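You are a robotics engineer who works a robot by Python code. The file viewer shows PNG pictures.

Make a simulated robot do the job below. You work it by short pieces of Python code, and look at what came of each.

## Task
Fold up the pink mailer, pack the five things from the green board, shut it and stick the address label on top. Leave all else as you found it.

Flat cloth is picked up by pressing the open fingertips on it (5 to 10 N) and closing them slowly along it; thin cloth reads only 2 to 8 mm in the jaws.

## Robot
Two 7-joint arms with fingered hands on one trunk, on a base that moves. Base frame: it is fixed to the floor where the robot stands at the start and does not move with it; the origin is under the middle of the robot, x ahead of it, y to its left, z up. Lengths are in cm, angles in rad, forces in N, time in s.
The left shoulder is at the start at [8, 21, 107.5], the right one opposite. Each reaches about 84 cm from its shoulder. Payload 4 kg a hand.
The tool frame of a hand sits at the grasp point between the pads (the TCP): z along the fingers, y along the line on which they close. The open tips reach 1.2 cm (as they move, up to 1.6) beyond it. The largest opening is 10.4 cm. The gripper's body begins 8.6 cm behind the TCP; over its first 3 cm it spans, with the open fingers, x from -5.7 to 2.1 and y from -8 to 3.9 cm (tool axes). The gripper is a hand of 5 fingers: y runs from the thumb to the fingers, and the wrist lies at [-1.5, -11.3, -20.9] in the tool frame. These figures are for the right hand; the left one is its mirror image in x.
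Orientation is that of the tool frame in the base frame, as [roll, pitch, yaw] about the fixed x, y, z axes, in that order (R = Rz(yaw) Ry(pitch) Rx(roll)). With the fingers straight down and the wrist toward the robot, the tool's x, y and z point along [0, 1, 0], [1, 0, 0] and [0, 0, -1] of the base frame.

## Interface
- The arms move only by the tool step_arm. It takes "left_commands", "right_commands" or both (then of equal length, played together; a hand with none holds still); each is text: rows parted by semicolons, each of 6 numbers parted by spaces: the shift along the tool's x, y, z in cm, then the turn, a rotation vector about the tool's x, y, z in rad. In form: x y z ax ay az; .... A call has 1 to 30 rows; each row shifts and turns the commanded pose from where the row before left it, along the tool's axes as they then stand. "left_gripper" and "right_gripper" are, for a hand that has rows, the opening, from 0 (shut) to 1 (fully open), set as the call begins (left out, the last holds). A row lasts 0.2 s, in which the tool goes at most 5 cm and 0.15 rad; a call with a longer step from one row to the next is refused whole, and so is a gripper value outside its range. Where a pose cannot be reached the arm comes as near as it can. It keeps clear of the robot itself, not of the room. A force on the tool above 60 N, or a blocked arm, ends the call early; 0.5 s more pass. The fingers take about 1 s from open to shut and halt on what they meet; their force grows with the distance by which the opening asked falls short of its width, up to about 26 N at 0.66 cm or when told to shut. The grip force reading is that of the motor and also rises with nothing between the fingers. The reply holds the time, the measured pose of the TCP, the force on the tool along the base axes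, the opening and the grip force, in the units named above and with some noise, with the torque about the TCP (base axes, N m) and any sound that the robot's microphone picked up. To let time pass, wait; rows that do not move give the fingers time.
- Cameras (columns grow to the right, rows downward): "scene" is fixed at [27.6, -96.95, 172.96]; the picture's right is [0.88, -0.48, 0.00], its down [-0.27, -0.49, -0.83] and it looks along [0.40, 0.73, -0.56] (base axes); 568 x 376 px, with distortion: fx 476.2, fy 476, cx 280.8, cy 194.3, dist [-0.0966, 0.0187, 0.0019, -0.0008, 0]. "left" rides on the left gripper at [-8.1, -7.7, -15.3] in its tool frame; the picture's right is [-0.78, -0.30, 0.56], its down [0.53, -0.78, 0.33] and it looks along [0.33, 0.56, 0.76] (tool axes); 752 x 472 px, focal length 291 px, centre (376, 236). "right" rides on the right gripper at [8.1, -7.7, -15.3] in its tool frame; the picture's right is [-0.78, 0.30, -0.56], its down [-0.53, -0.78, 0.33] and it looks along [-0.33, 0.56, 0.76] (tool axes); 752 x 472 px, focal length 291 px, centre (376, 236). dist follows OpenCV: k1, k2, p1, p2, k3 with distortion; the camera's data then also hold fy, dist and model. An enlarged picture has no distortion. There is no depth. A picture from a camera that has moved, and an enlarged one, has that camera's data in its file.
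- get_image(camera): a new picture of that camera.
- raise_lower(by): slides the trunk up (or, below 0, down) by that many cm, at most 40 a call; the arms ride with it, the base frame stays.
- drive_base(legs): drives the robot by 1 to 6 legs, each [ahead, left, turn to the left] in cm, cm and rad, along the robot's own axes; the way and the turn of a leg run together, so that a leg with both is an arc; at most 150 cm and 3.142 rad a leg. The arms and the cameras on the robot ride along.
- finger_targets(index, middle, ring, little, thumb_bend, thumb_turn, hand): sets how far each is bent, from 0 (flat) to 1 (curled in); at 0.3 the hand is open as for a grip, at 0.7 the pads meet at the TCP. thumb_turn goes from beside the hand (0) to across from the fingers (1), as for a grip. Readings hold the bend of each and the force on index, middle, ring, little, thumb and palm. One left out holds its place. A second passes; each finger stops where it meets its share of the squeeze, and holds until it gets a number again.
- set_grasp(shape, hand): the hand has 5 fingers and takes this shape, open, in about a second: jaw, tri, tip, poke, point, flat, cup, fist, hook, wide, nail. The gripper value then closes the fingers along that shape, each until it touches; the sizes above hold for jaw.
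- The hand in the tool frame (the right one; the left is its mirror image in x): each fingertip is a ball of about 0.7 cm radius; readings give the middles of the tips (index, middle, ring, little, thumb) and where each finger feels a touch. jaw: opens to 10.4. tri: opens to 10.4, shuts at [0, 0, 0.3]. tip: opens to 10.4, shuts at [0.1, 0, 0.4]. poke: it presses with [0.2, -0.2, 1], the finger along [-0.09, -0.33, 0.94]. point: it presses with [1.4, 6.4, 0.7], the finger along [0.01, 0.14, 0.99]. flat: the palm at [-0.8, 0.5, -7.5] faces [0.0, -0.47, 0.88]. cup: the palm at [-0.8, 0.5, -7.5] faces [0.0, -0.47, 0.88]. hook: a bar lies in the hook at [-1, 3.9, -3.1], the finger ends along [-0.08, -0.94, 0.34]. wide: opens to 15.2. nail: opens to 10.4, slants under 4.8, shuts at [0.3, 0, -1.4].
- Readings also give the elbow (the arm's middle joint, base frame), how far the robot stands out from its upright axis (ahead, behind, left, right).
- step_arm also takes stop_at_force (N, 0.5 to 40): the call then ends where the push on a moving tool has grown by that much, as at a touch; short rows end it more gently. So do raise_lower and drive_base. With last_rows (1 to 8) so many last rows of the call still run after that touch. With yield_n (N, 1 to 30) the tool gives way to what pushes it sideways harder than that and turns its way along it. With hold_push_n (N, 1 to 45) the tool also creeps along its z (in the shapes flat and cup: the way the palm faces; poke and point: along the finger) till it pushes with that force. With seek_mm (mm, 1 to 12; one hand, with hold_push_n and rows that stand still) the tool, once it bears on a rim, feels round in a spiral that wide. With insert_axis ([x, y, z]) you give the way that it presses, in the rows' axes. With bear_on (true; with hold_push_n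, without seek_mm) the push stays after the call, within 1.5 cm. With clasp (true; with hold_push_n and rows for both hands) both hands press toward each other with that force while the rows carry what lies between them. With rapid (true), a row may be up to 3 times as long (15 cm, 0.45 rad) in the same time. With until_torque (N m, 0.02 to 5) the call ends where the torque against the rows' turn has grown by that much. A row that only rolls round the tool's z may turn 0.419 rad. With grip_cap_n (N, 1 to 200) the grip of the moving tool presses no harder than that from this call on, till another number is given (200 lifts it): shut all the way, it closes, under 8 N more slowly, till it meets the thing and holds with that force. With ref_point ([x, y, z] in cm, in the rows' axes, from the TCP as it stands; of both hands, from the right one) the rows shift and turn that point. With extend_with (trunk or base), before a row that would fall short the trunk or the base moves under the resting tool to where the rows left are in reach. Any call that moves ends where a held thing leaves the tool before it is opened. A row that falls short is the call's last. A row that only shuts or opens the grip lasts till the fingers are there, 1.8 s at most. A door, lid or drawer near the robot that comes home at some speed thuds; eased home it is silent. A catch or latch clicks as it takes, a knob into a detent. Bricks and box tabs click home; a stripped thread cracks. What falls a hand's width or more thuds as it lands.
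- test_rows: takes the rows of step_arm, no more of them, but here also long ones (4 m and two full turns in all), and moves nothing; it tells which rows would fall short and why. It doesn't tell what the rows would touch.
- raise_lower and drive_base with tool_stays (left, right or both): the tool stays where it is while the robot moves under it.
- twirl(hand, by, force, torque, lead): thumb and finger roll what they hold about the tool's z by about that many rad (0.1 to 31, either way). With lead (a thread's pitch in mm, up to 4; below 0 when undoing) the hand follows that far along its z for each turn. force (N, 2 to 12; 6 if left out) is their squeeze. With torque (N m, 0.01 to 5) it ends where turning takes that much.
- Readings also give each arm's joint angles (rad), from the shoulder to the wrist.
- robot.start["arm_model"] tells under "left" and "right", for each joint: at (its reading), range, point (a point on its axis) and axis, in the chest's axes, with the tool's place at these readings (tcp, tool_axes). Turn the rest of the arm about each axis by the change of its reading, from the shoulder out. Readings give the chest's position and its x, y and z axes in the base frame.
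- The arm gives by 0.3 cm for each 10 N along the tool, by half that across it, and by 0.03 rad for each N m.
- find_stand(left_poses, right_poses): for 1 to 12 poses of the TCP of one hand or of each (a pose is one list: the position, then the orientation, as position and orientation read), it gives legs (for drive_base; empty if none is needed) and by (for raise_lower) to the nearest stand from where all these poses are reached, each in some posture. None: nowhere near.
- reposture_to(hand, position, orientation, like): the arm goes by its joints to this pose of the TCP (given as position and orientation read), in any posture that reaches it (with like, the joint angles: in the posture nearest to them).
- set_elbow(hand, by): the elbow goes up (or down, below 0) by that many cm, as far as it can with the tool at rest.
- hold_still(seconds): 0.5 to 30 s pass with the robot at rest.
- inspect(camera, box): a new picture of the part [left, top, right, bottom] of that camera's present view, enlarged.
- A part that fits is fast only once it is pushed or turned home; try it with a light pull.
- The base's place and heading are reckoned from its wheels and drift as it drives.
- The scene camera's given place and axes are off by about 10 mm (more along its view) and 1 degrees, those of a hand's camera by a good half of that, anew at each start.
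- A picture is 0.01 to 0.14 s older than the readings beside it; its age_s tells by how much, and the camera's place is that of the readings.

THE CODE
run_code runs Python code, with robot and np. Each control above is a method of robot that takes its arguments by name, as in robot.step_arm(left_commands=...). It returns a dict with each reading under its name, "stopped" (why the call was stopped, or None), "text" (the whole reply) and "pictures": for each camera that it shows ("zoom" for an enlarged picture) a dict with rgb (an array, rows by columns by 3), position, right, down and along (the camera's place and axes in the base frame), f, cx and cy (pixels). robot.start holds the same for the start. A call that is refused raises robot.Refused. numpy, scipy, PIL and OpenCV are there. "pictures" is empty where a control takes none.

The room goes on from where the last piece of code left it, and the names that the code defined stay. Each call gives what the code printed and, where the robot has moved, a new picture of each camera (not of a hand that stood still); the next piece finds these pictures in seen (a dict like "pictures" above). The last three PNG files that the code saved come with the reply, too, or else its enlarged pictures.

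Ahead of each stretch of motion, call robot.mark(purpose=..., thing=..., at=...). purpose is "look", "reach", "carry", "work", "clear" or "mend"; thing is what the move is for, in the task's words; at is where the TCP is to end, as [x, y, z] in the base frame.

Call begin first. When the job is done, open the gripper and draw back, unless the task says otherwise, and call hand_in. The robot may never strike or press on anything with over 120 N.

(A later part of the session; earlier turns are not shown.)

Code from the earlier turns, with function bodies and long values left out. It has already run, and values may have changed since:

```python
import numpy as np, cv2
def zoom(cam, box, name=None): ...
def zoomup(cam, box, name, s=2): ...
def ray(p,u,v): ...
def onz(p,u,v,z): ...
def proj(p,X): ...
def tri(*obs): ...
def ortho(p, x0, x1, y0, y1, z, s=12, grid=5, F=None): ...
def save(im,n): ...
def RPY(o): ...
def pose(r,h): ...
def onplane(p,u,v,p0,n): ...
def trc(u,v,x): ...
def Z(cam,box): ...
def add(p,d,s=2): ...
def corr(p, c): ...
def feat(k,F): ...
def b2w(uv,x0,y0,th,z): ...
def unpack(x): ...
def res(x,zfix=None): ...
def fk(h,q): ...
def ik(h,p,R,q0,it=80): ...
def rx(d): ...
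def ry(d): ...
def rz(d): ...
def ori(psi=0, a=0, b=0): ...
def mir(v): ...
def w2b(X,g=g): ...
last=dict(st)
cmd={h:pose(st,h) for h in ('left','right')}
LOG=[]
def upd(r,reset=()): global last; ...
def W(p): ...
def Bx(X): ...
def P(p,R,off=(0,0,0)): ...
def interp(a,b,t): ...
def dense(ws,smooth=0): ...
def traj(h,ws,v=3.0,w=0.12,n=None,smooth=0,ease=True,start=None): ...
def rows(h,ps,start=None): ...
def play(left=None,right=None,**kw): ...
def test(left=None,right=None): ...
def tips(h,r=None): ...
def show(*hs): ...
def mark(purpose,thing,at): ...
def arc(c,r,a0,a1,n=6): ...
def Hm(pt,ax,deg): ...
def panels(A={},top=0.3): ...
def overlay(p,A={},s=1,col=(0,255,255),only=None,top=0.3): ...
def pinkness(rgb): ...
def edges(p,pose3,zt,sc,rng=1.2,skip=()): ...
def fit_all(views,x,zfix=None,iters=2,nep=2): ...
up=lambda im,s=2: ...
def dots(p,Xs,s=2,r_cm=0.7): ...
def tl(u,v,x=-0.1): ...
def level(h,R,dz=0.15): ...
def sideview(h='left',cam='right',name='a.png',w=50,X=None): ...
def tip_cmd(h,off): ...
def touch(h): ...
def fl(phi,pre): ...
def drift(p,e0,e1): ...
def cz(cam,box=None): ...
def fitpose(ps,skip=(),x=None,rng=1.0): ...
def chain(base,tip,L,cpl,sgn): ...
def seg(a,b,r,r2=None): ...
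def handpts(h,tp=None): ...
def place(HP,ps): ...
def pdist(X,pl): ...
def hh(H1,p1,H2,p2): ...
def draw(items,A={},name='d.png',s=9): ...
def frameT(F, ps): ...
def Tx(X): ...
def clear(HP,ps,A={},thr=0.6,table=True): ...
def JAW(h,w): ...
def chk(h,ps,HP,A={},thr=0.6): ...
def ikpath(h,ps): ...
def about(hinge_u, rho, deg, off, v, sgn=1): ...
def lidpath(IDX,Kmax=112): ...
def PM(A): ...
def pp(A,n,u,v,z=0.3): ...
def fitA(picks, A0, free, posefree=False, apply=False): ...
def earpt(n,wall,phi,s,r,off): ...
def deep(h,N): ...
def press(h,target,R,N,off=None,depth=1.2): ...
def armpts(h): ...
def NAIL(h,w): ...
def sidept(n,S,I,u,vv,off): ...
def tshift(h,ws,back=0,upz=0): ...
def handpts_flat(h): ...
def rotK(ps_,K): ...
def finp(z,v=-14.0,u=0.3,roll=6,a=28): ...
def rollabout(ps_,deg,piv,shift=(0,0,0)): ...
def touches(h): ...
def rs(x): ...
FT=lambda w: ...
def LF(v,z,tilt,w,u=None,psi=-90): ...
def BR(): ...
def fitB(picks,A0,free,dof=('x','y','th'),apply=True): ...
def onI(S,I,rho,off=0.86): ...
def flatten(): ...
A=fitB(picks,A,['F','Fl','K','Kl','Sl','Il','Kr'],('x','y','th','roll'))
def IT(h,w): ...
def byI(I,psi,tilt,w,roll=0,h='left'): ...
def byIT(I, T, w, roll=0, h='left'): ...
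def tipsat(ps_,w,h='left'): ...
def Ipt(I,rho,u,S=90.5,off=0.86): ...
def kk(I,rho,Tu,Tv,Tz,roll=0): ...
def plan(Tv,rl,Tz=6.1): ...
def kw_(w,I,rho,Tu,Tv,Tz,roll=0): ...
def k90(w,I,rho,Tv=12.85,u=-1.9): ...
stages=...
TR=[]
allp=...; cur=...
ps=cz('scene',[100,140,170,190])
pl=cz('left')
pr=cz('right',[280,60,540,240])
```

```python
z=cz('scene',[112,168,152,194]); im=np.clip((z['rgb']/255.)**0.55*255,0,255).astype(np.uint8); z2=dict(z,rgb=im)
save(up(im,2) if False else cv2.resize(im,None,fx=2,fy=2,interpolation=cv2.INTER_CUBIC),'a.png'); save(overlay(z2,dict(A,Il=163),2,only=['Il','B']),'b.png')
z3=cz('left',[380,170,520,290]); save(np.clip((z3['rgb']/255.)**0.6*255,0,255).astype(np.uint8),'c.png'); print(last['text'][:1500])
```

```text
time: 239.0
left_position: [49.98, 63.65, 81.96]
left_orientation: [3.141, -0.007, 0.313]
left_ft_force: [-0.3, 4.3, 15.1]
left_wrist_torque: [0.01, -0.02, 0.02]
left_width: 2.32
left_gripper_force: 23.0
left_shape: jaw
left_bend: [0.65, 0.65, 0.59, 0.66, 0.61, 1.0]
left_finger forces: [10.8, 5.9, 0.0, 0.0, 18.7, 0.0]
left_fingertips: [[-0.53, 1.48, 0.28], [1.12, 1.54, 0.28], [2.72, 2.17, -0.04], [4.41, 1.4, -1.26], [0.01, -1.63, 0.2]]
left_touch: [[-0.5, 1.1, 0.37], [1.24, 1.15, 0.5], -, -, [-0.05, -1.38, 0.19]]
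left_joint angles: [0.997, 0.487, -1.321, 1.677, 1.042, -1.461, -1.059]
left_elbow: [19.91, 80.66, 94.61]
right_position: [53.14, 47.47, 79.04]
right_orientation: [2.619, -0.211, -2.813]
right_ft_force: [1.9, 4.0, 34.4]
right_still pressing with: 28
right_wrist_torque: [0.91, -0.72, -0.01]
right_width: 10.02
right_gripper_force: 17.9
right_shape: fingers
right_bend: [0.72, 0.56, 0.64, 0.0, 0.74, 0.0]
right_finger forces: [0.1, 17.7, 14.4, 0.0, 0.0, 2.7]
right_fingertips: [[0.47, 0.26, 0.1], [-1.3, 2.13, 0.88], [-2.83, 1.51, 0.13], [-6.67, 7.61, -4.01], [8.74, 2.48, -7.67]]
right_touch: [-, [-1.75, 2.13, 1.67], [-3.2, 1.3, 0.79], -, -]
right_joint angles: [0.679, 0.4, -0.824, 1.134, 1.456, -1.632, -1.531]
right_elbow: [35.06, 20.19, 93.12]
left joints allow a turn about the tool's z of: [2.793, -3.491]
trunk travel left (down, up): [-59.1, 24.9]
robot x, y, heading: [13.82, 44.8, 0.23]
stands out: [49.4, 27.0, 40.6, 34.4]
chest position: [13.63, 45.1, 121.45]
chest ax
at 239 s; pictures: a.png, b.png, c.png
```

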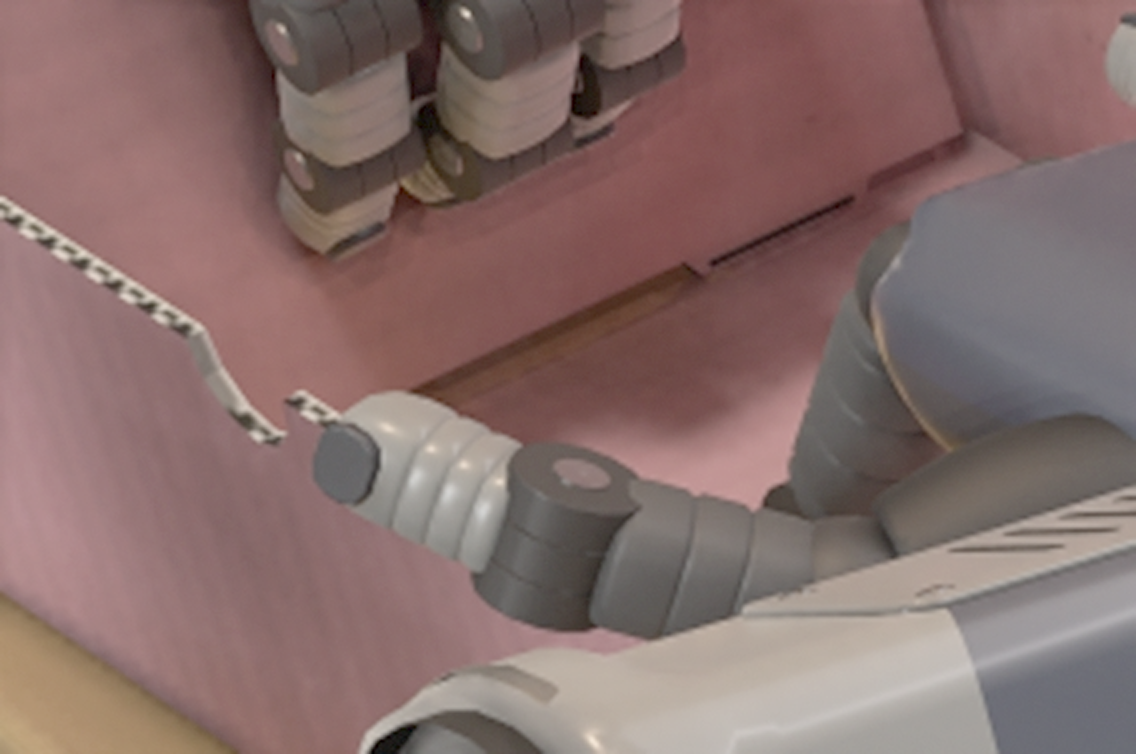

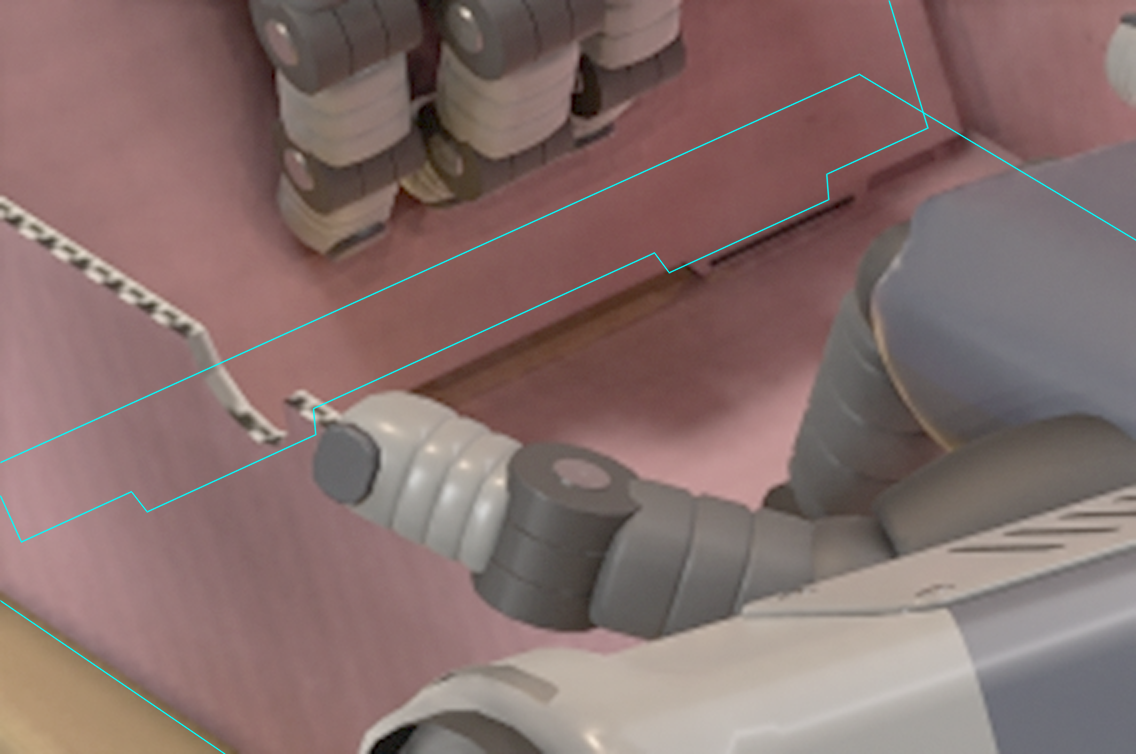

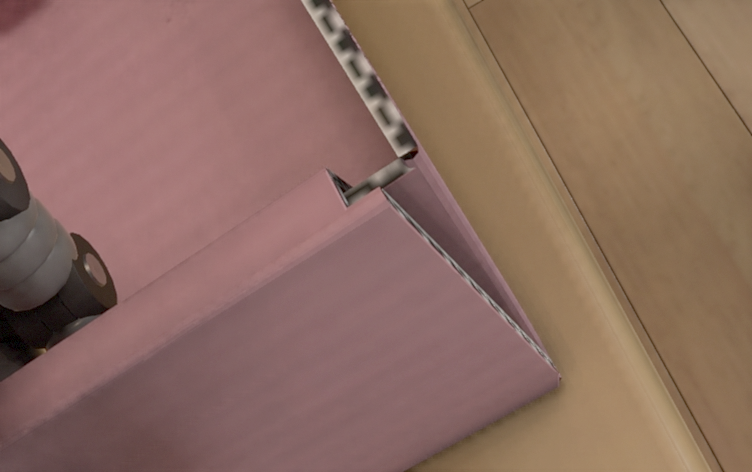

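```python
Rr=ori(-90,4)
k=[P([-1.3,11.1,4.05],ori(-90,3)),P([-1.3,11.35,4.25],ori(-90,8)),P([-1.3,11.5,4.25],ori(-90,8))]
t=traj('left',k,v=0.35,w=0.05,ease=False); print(len(t))
r=play(left=t+[t[-1]]*2,left_gripper=0.07); show('left'); print(touches('left'))
z=cz('scene',[105,160,155,193]); save(cv2.resize(np.clip((z['rgb']/255.)**0.55*255,0,255).astype(np.uint8),None,fx=2,fy=2,interpolation=cv2.INTER_CUBIC),'a.png')
z3=cz('left',[380,170,520,290]); save(np.clip((z3['rgb']/255.)**0.6*255,0,255).astype(np.uint8),'c.png'); print([k for k in r if 'sound' in k or 'heard' in k], r['text'][-400:])
```

```text
5
left joints allow a turn about the tool's z of: [2.618, -3.316]
left tcp [-1.26 11.51  4.13] err [ 0.04  0.01 -0.12] 0.011 F [0.01 3.35 0.6 ] w 0.89 ff [5.8, 3.6, 0.0, 1.5, 14.2, 0.0] 
   idx [-1.84 10.79  3.95] mid [-0.23 10.68  4.07] th [-1.31 12.73  3.76] q [ 1.1   0.45 -1.31  1.64  1.16 -1.46 -1.2 ]
[array([-1.9 , 11.23,  3.98]), array([-0.27, 11.24,  4.06]), None, array([ 3.16, 11.2 ,  5.54]), array([-1.37, 12.14,  3.81])]
[] [0.679, 0.4, -0.824, 1.134, 1.456, -1.634, -1.531]
right_elbow: [34.86, 20.28, 93.38]
left joints allow a turn about the tool's z of: [2.618, -3.316]
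trunk travel left (down, up): [-59.1, 24.9]
robot x, y, heading: [13.82, 44.8, 0.23]
stands out: [49.4, 27.0, 40.0, 34.4]
chest position: [13.7, 45.13, 121.61]
chest axes: [[0.9739, 0.2269, 0.0007], [-0.2269, 0.9739, -0.0015], [-0.0011, 0.0013, 1.0]]
at 241 s; pictures: scene, left, a.png, c.png
```

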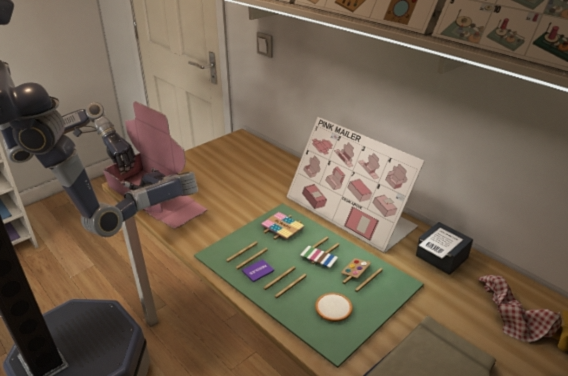

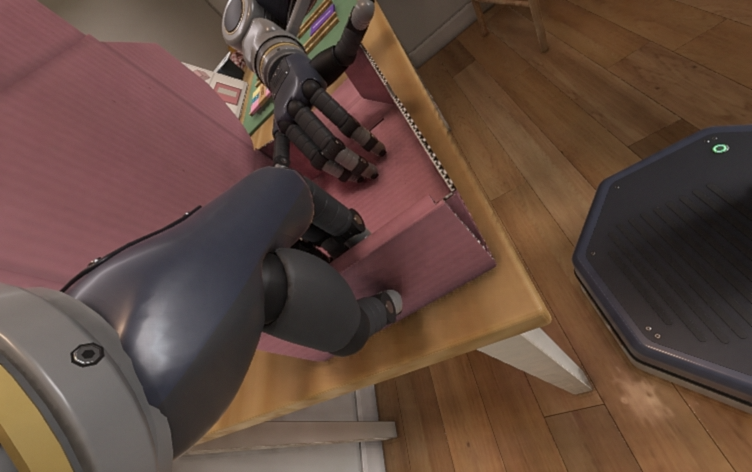

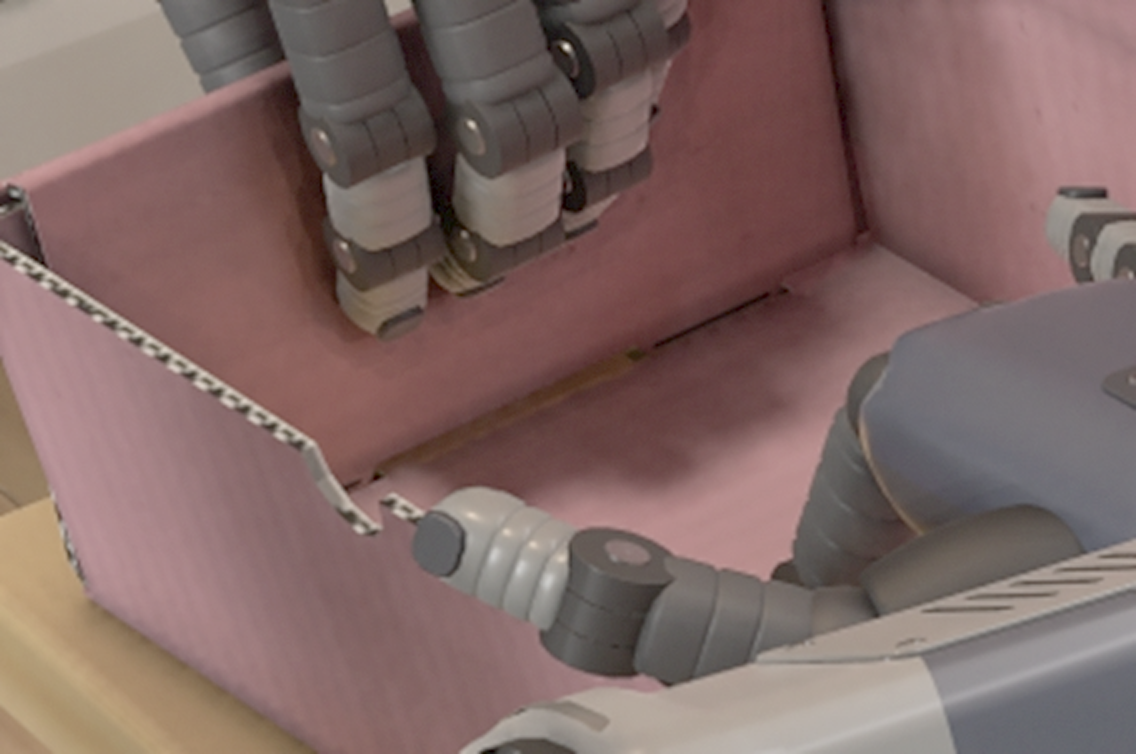

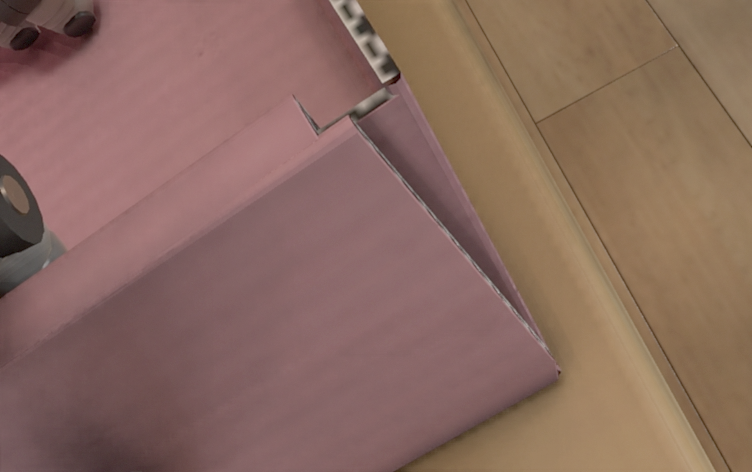

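```python
k=[P([-1.3,11.5,3.9],ori(-90,4)),P([-1.3,11.5,3.2],ori(-90,0))]
t=traj('left',k,v=0.25,w=0.04,ease=False); print(len(t))
r=play(left=t+[t[-1]],left_gripper=0.0); show('left'); print(touches('left'))
def bright(p,g=0.55,s=1): 
    im=np.clip((p['rgb']/255.)**g*255,0,255).astype(np.uint8); return im if s==1 else cv2.resize(im,None,fx=s,fy=s,interpolation=cv2.INTER_CUBIC)
z=cz('scene',[105,160,155,193]); save(bright(z,s=2),'a.png')
z3=cz('left',[380,170,520,290]); save(bright(z3),'c.png')
```

```text
5
left joints allow a turn about the tool's z of: [2.618, -3.491]
left tcp [-1.25 11.53  3.94] err [0.05 0.03 0.74] 0.010 F [ 1.93  3.79 19.4 ] w 0.55 ff [15.3, 6.6, 1.3, 0.7, 27.2, 0.1] 
   idx [-2.11 10.92  3.61] mid [-0.22 10.82  3.65] th [-1.29 12.79  3.73] q [ 1.01  0.5  -1.33  1.67  1.06 -1.46 -1.08]
[array([-2.18, 11.35,  3.63]), array([-0.09, 11.35,  3.67]), array([ 1.48, 11.37,  4.09]), array([ 2.96, 11.38,  5.2 ]), array([-1.37, 12.27,  3.73])]
at 243 s; pictures: scene, left, a.png, c.png
```

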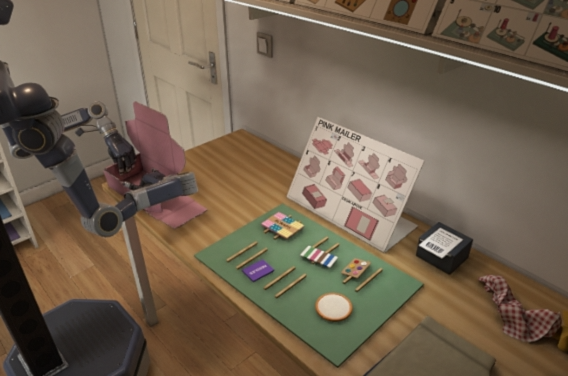

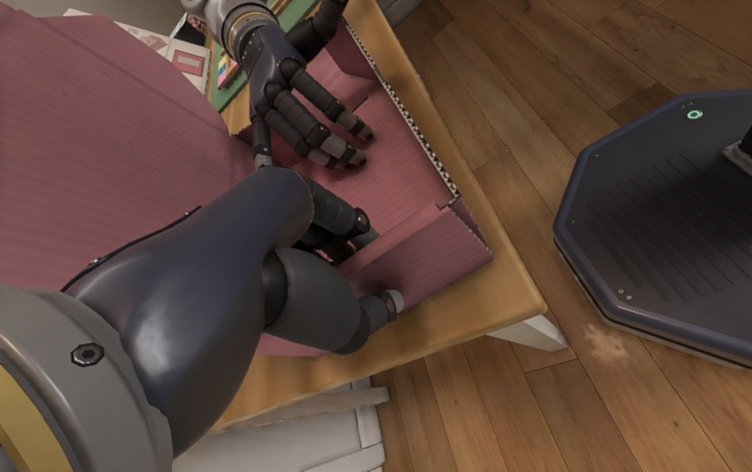

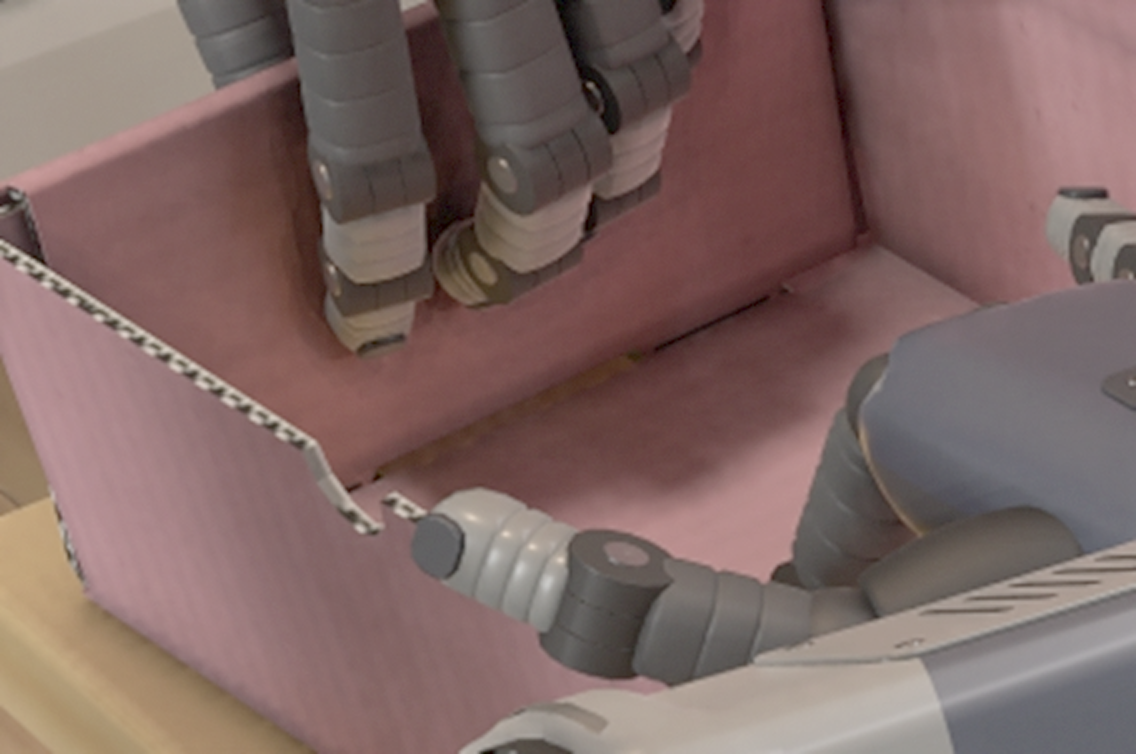

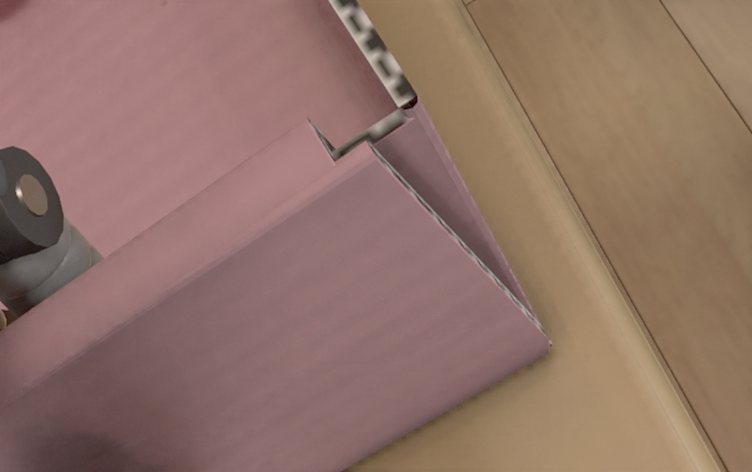

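```python
for L in LOG[-8:]:
    print(L.get('time'),[l for l in L['text'].split('\n') if any(s in l.lower() for s in ('click','sound','heard','thud','crack'))], set(L)-set(LOG[-12]))
print(set(k for L in LOG for k in L))
z=cz('scene',[120,166,148,184]); save(bright(z,0.5,2),'a.png'); save(overlay(dict(z,rgb=bright(z,0.5)),dict(A,Il=180),2,only=['Il','B']),'b.png')
z3=cz('right',[330,130,520,260]); save(bright(z3),'c.png')
```

```text
231.7 [] {"left joints allow a turn about the tool's z of"}
232.7 [] {"left joints allow a turn about the tool's z of"}
233.9 [] {"left joints allow a turn about the tool's z of"}
236.1 [] {"left joints allow a turn about the tool's z of"}
237.6 [] {"left joints allow a turn about the tool's z of"}
239.0 [] {"left joints allow a turn about the tool's z of"}
241.0 [] {"left joints allow a turn about the tool's z of"}
242.5 [] {"left joints allow a turn about the tool's z of"}
{'stopped in row 13 (right hand)', 'right_ft_force', 'left_elbow', 'stands out', 'stopped in row 7 (right hand)', 'right_position', 'left_finger forces', 'left_width', 'time', 'left_position', 'left_shape', 'right_elbow', 'stopped in row 8 (left hand)', 'stopped in row 5 (right hand)', 'right_finger forces', 'trunk travel left (down, up)', 'left_orientation', 'stopped in row 8 (right hand)', 'left_wrist_torque', 'stopped in row 3 (right hand)', 'text', "left joints allow a turn about the tool's z of", 'right_orientation', 'right_joint angles', "right joints allow a turn about the tool's z of", 'stopped in row 4 (right hand)', 'right_touch', 'stopped in row 5 (left hand)', 'right_width', 'left_gripper_force', 'left_bend', 'chest axes', 'left_ft_force', 'right_fingertips', 'left_fingertips', 'left_touch', 'left_still pressing with', 'right_bend', 'stopped', 'right_shape',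 'right_still pressing with', 'left_mean force', 'left_joint angles', 'chest position', 'right_wrist_torque', 'right_mean force', 'right_gripper_force', 'robot x, y, heading'}
at 243 s; pictures: a.png, b.png, c.png
```

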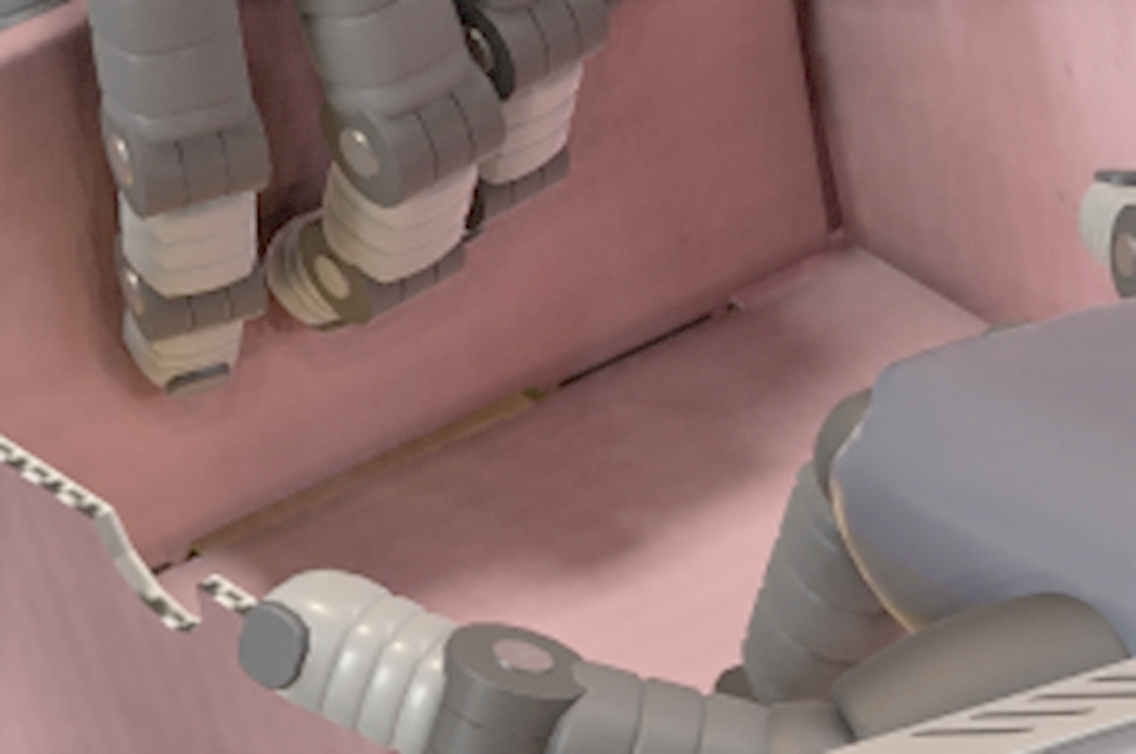

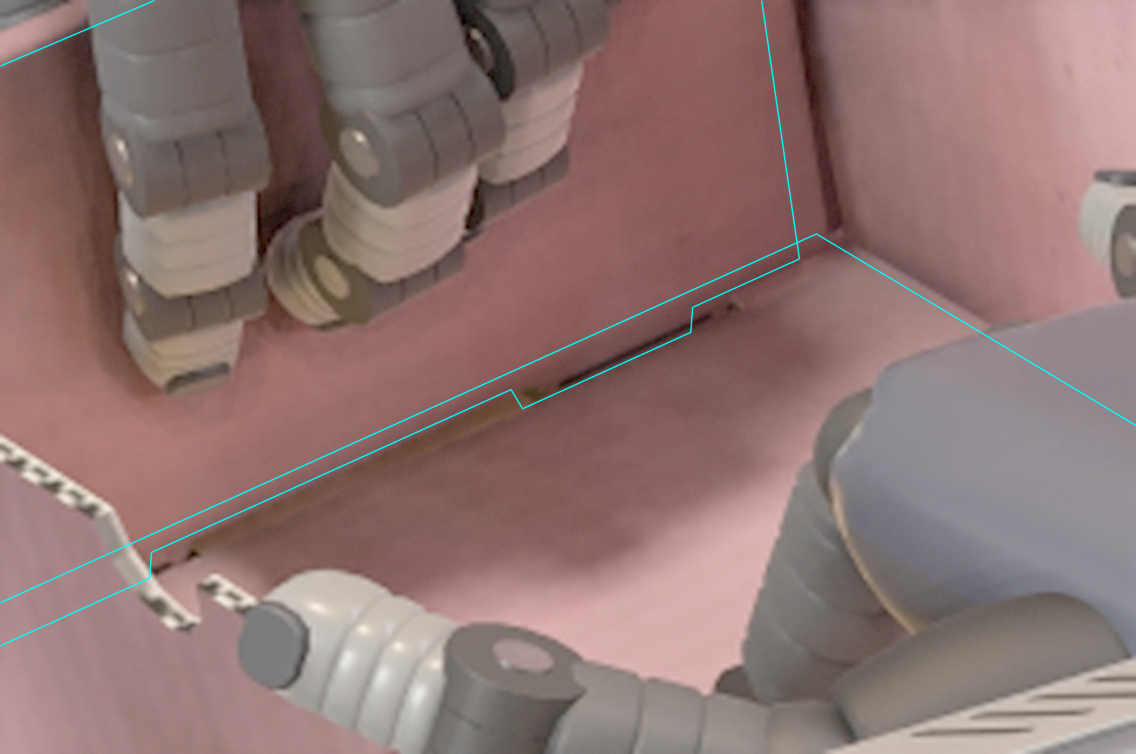

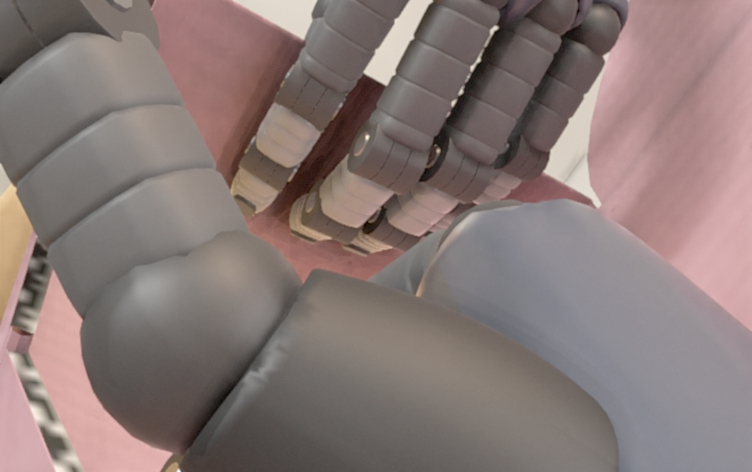

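```python
A.update(Il=178,F=85,K=89.5)
H_=handpts('left')
for b,z in ((0,3.3),(12,2.4),(22,1.95),(28,1.95),(34,1.95),(40,1.95)):
    p_=P([1.5 if b else -1.3,11.55,z],ori(-90,6,b)); c=clear(H_,p_,A,1.0); print(b,{k:v for k,v in c.items() if 'tip' not in k or k[0] in 'BKt' and k[1]!='l'})
k=[P([0.2,11.55,2.5],ori(-90,3,10)),P([1.5,11.55,1.95],ori(-90,6,22))]
t=traj('left',k,v=0.7,w=0.07,smooth=0.3); t2=traj('left',[P([1.8,11.55,1.9],ori(-90,6,38))],v=0.3,w=0.025,start=t[-1],ease=False); print(len(t),len(t2)); test(left=t+t2)
```

```text
0 {'Fl-idx': 0.9, 'Fl-th': 0.8, 'Kl-lit': 0.5, 'Sl-lit': 0.8, 'Sl-th': 0.5, 'Rl-lit': 0.3, 'Il-ring': 0.6, 'Il-lit': -0.0, 'Il-idx': 0.3, 'Il-mid': 0.6}
12 {'B-idxtip': 1.0, 'Kl-lit': 0.5, 'Kl-idx': 0.9, 'Kl-th': 0.8, 'Sl-lit': 0.8, 'Sl-th': 0.5, 'Rl-lit': 0.3, 'Rl-idx': 0.9, 'Il-ring': 0.6, 'Il-lit': -0.0, 'Il-idx': 0.3, 'Il-mid': 0.6}
22 {'B-thtip': 0.8, 'B-idxtip': 0.4, 'Fl-palm': 0.7, 'Kl-lit': 0.5, 'Kl-idx': 0.9, 'Kl-th': 0.8, 'Sl-lit': 0.8, 'Sl-th': 0.5, 'Sl-palm': 0.4, 'Rl-palm': 0.3, 'Rl-lit': 0.3, 'Rl-idx': 0.7, 'Il-ring': 0.6, 'Il-lit': -0.0, 'Il-idx': 0.3, 'Il-palm': 0.3, 'Il-mid': 0.6, 'tab-thtip': 0.8, 'tab-idxtip': 0.6}
28 {'B-thtip': 0.8, 'B-idxtip': 0.3, 'Fl-palm': 0.1, 'Kl-lit': 0.5, 'Kl-idx': 0.9, 'Kl-th': 0.8, 'Sl-lit': 0.8, 'Sl-th': 0.5, 'Sl-palm': -0.1, 'Rl-palm': -0.2, 'Rl-lit': 0.3, 'Rl-idx': 0.6, 'Il-ring': 0.6, 'Il-lit': -0.0, 'Il-idx': 0.3, 'Il-palm': -0.2, 'Il-mid': 0.6, 'tab-thtip': 0.8, 'tab-idxtip': 0.6}
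34 {'B-thtip': 0.8, 'B-idxtip': 0.3, 'Fl-palm': -0.5, 'Fl-idx': 1.0, 'Kl-lit': 0.5, 'Kl-idx': 0.9, 'Kl-th': 0.8, 'Sl-lit': 0.8, 'Sl-th': 0.5, 'Sl-palm': -0.6, 'Rl-palm': -0.8, 'Rl-lit': 0.2, 'Rl-idx': 0.5, 'Il-ring': 0.6, 'Il-lit': -0.0, 'Il-idx': 0.2, 'Il-palm': -0.7, 'Il-mid': 0.6, 'tab-thtip': 0.8, 'tab-idxtip': 0.5}
40 {'B-thtip': 0.8, 'B-idxtip': 0.2, 'Fl-palm': -1.1, 'Fl-idx': 0.9, 'Kl-lit': 0.5, 'Kl-idx': 1.0, 'Kl-th': 0.9, 'Sl-lit': 0.8, 'Sl-th': 0.5, 'Sl-palm': -1.1, 'Rl-lit': 0.2, 'Rl-idx': 0.6, 'Rl-palm': -1.4, 'Rl-mid': 0.9, 'Il-ring': 0.6, 'Il-lit': -0.0, 'Il-idx': 0.2, 'Il-palm': -1.3, 'Il-mid': 0.6, 'tab-thtip': 0.8, 'tab-idxtip': 0.4}
7 12
left_commands every row is in reach
left fingertips at the last pose, as now bent (base frame): [[52.5, 64.2, 79.1], [54.0, 64.6, 80.3], [55.0, 64.9, 81.6], [55.5, 65.1, 83.4], [52.6, 66.2, 79.5]]
at 243 s; pictures: scene
```

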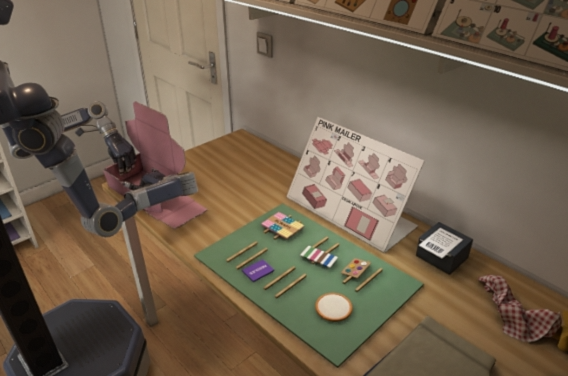

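```python
k=[P([0.2,11.6,2.6],ori(-90,3,9)),P([1.5,11.6,1.95],ori(-90,6,20))]
t=traj('left',k,v=0.7,w=0.07,smooth=0.3)
mark('work','pink mailer: press the left wall top down, tabs into the slots',k[-1][0])
r=play(left=[cmd['left']]+t,left_gripper=0.0,grip_cap_n=5); show('left'); print(touches('left'))
if not r['stopped']:
    t2=traj('left',[P([1.7,11.6,1.9],ori(-90,6,35))],v=0.3,w=0.025,ease=False)
    r=play(left=t2,stop_at_force=15); show('left'); print(touches('left'))
z=cz('scene',[105,160,155,193]); save(bright(z,s=2),'a.png')
pl=cz('left'); save(bright(pl,0.7,1.5),'c.png')
```

```text
left joints allow a turn about the tool's z of: [3.84, -0.698]|heard: click, click
left tcp [ 1.34 11.51  2.11] err [-0.16 -0.09  0.16] 0.011 F [-5.49  1.21  0.8 ] w 0.82 ff [1.7, 0.8, 0.4, 1.3, 5.3, 0.0] 
   idx [ 0.87 10.7   1.69] mid [ 2.48 10.64  2.29] th [ 1.32 12.74  1.68] q [ 1.43  0.25 -1.54  1.73  0.93 -1.29 -1.52]
[array([ 0.87, 11.25,  1.67]), array([ 2.48, 11.19,  2.21]), array([ 3.83, 11.31,  3.06]), array([ 4.89, 11.22,  4.79]), array([ 1.35, 12.23,  1.72])]
left joints allow a turn about the tool's z of: [4.014, -0.524]
left tcp [ 1.63 11.47  2.12] err [-0.07 -0.13  0.22] 0.019 F [-0.41  0.02  5.2 ] w 0.86 ff [1.7, 0.8, 0.5, 0.3, 4.7, 7.4] 
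   idx [ 1.28 10.65  1.6 ] mid [ 2.7  10.6   2.58] th [ 1.9  12.82  1.79] q [ 1.67  0.52 -2.04  1.8   1.04 -0.8  -1.55]
[array([ 1.26, 11.23,  1.5 ]), array([ 2.7 , 11.21,  2.51]), array([ 3.96, 11.3 ,  3.76]), None, array([ 1.84, 12.1 ,  1.8 ])]
at 247 s; pictures: scene, left, a.png, c.png
```

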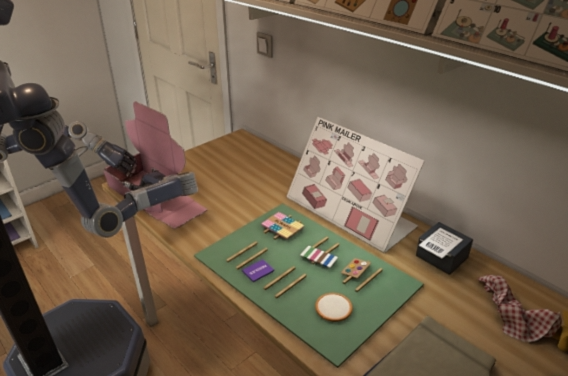

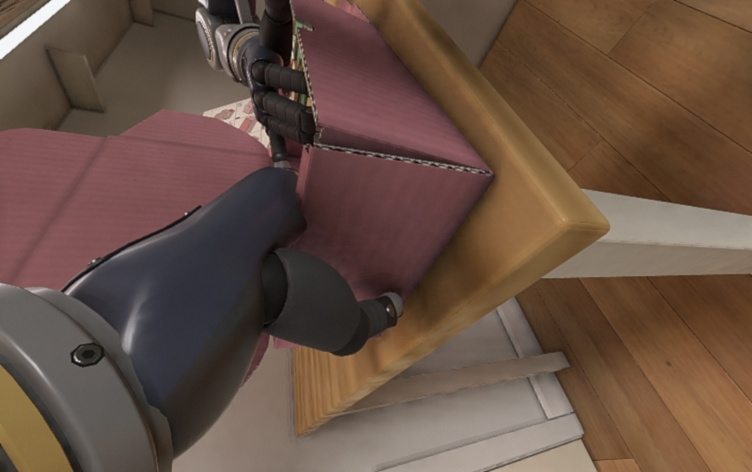

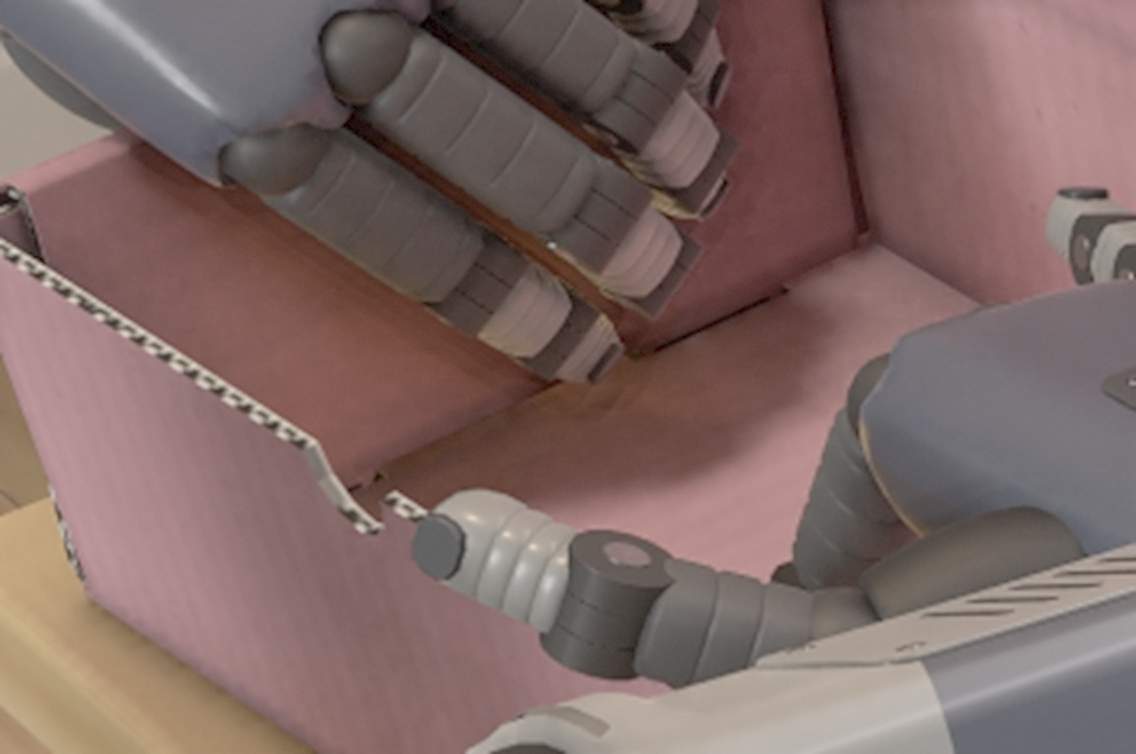

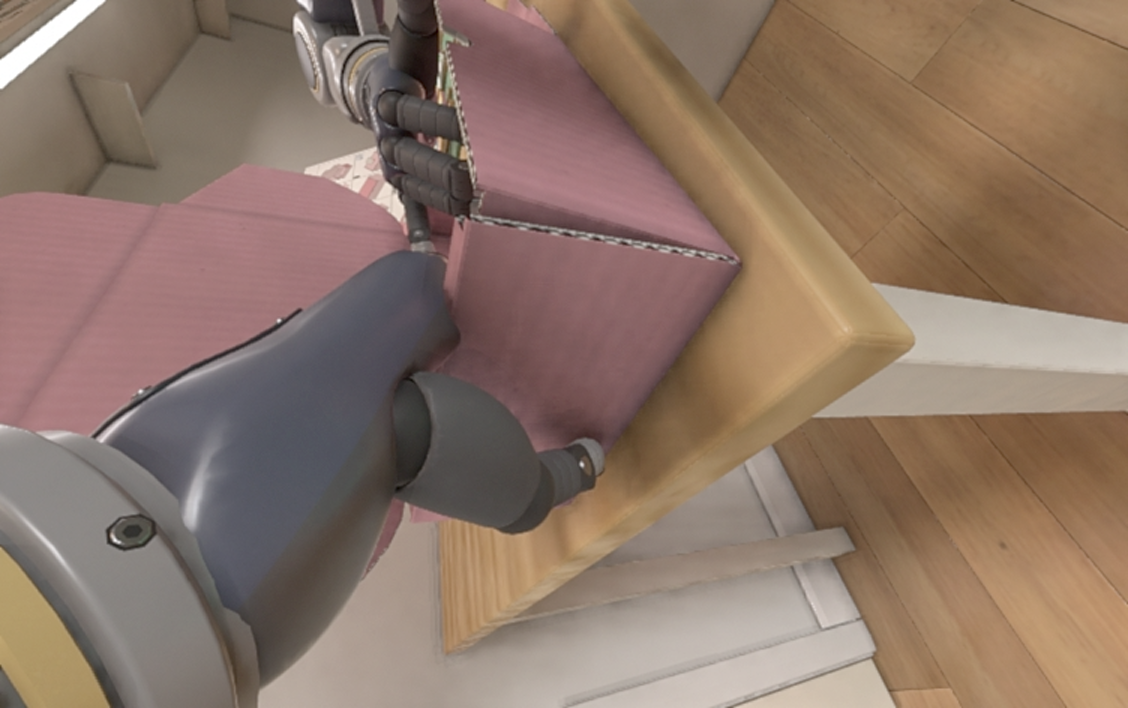

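```python
A.update(Sl=89,Il=180,Fl=90,Kl=90,F=85.5,K=88,Kr=69,Fr=27)
def about_hinge(ps_,deg,v=-11.85):
    piv=W([0,v,0.1]); Q=BR()@rx(deg)@BR().T; return (piv+Q@(ps_[0]-piv),Q@ps_[1])
pL=pose(last,'left')
for D in (30,45,55):
    tl=[about_hinge(pL,d) for d in np.linspace(0,D,14)[1:]]; print(D,Bx(tl[-1][0])); ikpath('left',tl); print(robot.test_rows(left_commands=rows('left',tl,pL))['text'][:200])
HJ0=handpts('right',JAW('right',0))
def RF(u,v,z,psi,tilt,w=0,roll=0): return P([u,v,z],ori(psi,tilt,roll),np.array([-1.1,w/2+0.72,0.4]))   # middle fingertip
ap=RF(-5,-17,12.5,70,22)
sw=[RF(-8.0,-19.5,7.0,52,20),RF(-7.6,-18.6,3.2,50,20),RF(-5.0,-16.8,2.8,58,20),RF(-2.2,-14.9,2.5,75,20),RF(-0.2,-13.0,2.1,90,20)]
for p_,e in zip([ap]+sw,(27,27,27,48,72,92)): print(e,clear(HJ0,p_,dict(A,Fr=e,Kr=max(69,e)),0.5))
tt=traj('right',[ap]+sw,v=2.5,w=0.13); ikpath('right',tt); test(right=tt)
```

```text
30 [ 1.63  7.34 13.51]
left 0.5 0.5 0.6 0.6 0.6 0.6 0.6 0.5 0.5 0.5 0.5 0.6 0.6 [ 0.63  1.06 -1.62  2.    0.7  -1.38 -0.51]
every row is in reach
left fingertips at the last pose, as now bent (base frame): [[53.5, 60.4, 90.3], [55.0, 60.4, 91.1], [56.4, 60.1, 92.2], [57.0, 59.5, 93.8], [53.5, 62.2, 91.6]]
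45 [ 1.63  3.21 18.02]
left 0.5 0.5 0.6 0.6 0.6 0.5 0.5 0.6 0.6 0.6 0.6 0.6 0.5 [ 0.2   1.52 -1.69  1.81  1.06 -1.48 -0.26]
every row is in reach
left fingertips at the last pose, as now bent (base frame): [[54.6, 56.7, 94.7], [56.1, 56.5, 95.4], [57.6, 56.0, 96.2], [58.3, 55.0, 97.6], [54.7, 58.1, 96.4]]
55 [ 1.63 -0.13 20.36]
left 0.5 0.6 0.6 0.6 0.5 0.5 0.6 0.6 0.6 0.5 0.5 0.5 0.4 [-0.04  1.63 -1.73  1.6   1.23 -1.59 -0.29]
every row is in reach
left fingertips at the last pose, as now bent (base frame): [[55.6, 53.7, 97.1], [57.1, 53.4, 97.7], [58.6, 52.8, 98.3], [59.5, 51.6, 99.4], [55.8, 54.9, 99.0]]
27 {}
27 {}
27 {'Fr-ring': 0.3}
48 {'Fr-ring': -0.5, 'Fr-idx': 0.2, 'Fr-midtip': 0.1, 'Fr-ringtip': -0.2, 'Fr-mid': -0.6}
72 {'Fr-ring': 0.2, 'Fr-idx': -0.5, 'Fr-idxtip': -0.1, 'Fr-midtip': -0.4, 'Fr-ringtip': 0.2, 'Fr-mid': -1.0}
92 {'Fr-midtip': 0.1, 'Fr-idx': -0.3, 'Fr-idxtip': 0.1, 'Fr-mid': -0.2, 'Kr-ringtip': -0.1, 'Kr-ring': -0.5, 'Kr-midtip': 0.3, 'Kr-mid': 0.1}
right 0.4 0.5 0.5 0.5 0.4 0.3 0.2 0.1 0.1 0.1 0.1 0.1 0.2 0.3 0.4 0.6 0.6 0.6 [ 1.08  0.68 -1.39  1.27  1.68 -1.43 -1.63]
right_commands every row is in reach
right fingertips at the last pose, as now bent (base frame): [[56.5, 40.0, 78.7], [57.6, 42.5, 78.5], [59.3, 42.1, 78.9], [61.9, 47.7, 84.6], [49.1, 37.3, 87.1]]
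at 247 s; pictures: scene
```

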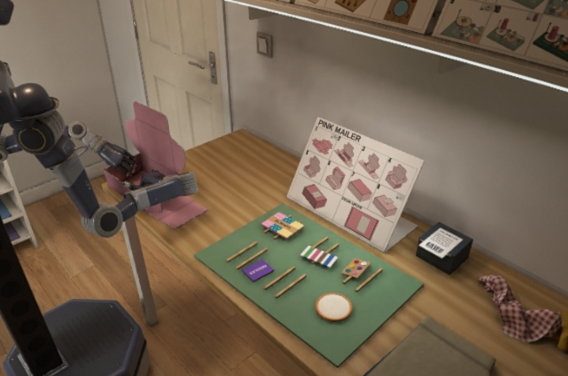

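```python
p,R=pose(last,'right'); cmd['right']=(p-[0,0,0.9],R)
ex=[(p+[0,0,1.0],R),(p+BR()@[-0.3,-1.0,8.5],R),ap]
t=traj('right',ex,v=2.6,w=0.12,smooth=1.5)
mark('reach','pink mailer: right ears',ap[0])
r=play(right=t); show(); cmd['right']=pose(last,'right')
upd(robot.set_grasp(shape='jaw',hand='right')); show('right')
ps=cz('scene',[90,100,240,240]); pr=cz('right')
save(overlay(ps,A,2),'a.png');save(overlay(pr,A,1.5),'c.png')
```

```text
STOP: stopped in row 4 (right hand): the held thing left the tool; the commanded pose is now the measured one
right joints allow a turn about the tool's z of: [2.793, -1.92]|stopped in row 4 (right hand): the held thing left the tool; the commanded pose is now the measured one
left tcp [ 1.74 11.34  2.19] err [ 0.04 -0.26  0.29] 0.025 F [ 0.52 -0.69  0.5 ] w 0.92 ff [1.5, 1.1, 0.6, 0.3, 3.8, 2.2] 
   idx [ 1.38 10.53  1.67] mid [ 2.81 10.47  2.64] th [ 2.01 12.7   1.86] q [ 1.67  0.52 -2.04  1.81  1.04 -0.81 -1.54]
right tcp [-3.51 -5.67  3.22] err [0. 0. 0.] 0.000 F [ 0.63  0.01 -0.1 ] w 10.03 ff [0.0, 0.0, 0.0, 0.1, 0.1, 0.0] 
   idx [-3.96 -5.4   3.37] mid [-2.44 -4.76  2.85] th [-9.98 -7.19 13.08] q [ 0.69  0.39 -0.81  1.24  1.42 -1.68 -1.4 ]
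right tcp [-3.78 -5.89  4.06] err [-0.27 -0.22  0.84] 0.038 F [-3.89  0.28  2.7 ] w 9.82 ff [0.1, 0.0, 0.1, 0.1, 5.0, 0.0] 
   idx [-3.86 -0.73  6.13] mid [-2.23 -0.63  5.67] th [ -5.9  -10.91   1.86] q [ 0.69  0.39 -0.81  1.28  1.39 -1.68 -1.36]
at 249 s; pictures: scene, right, a.png, c.png
```

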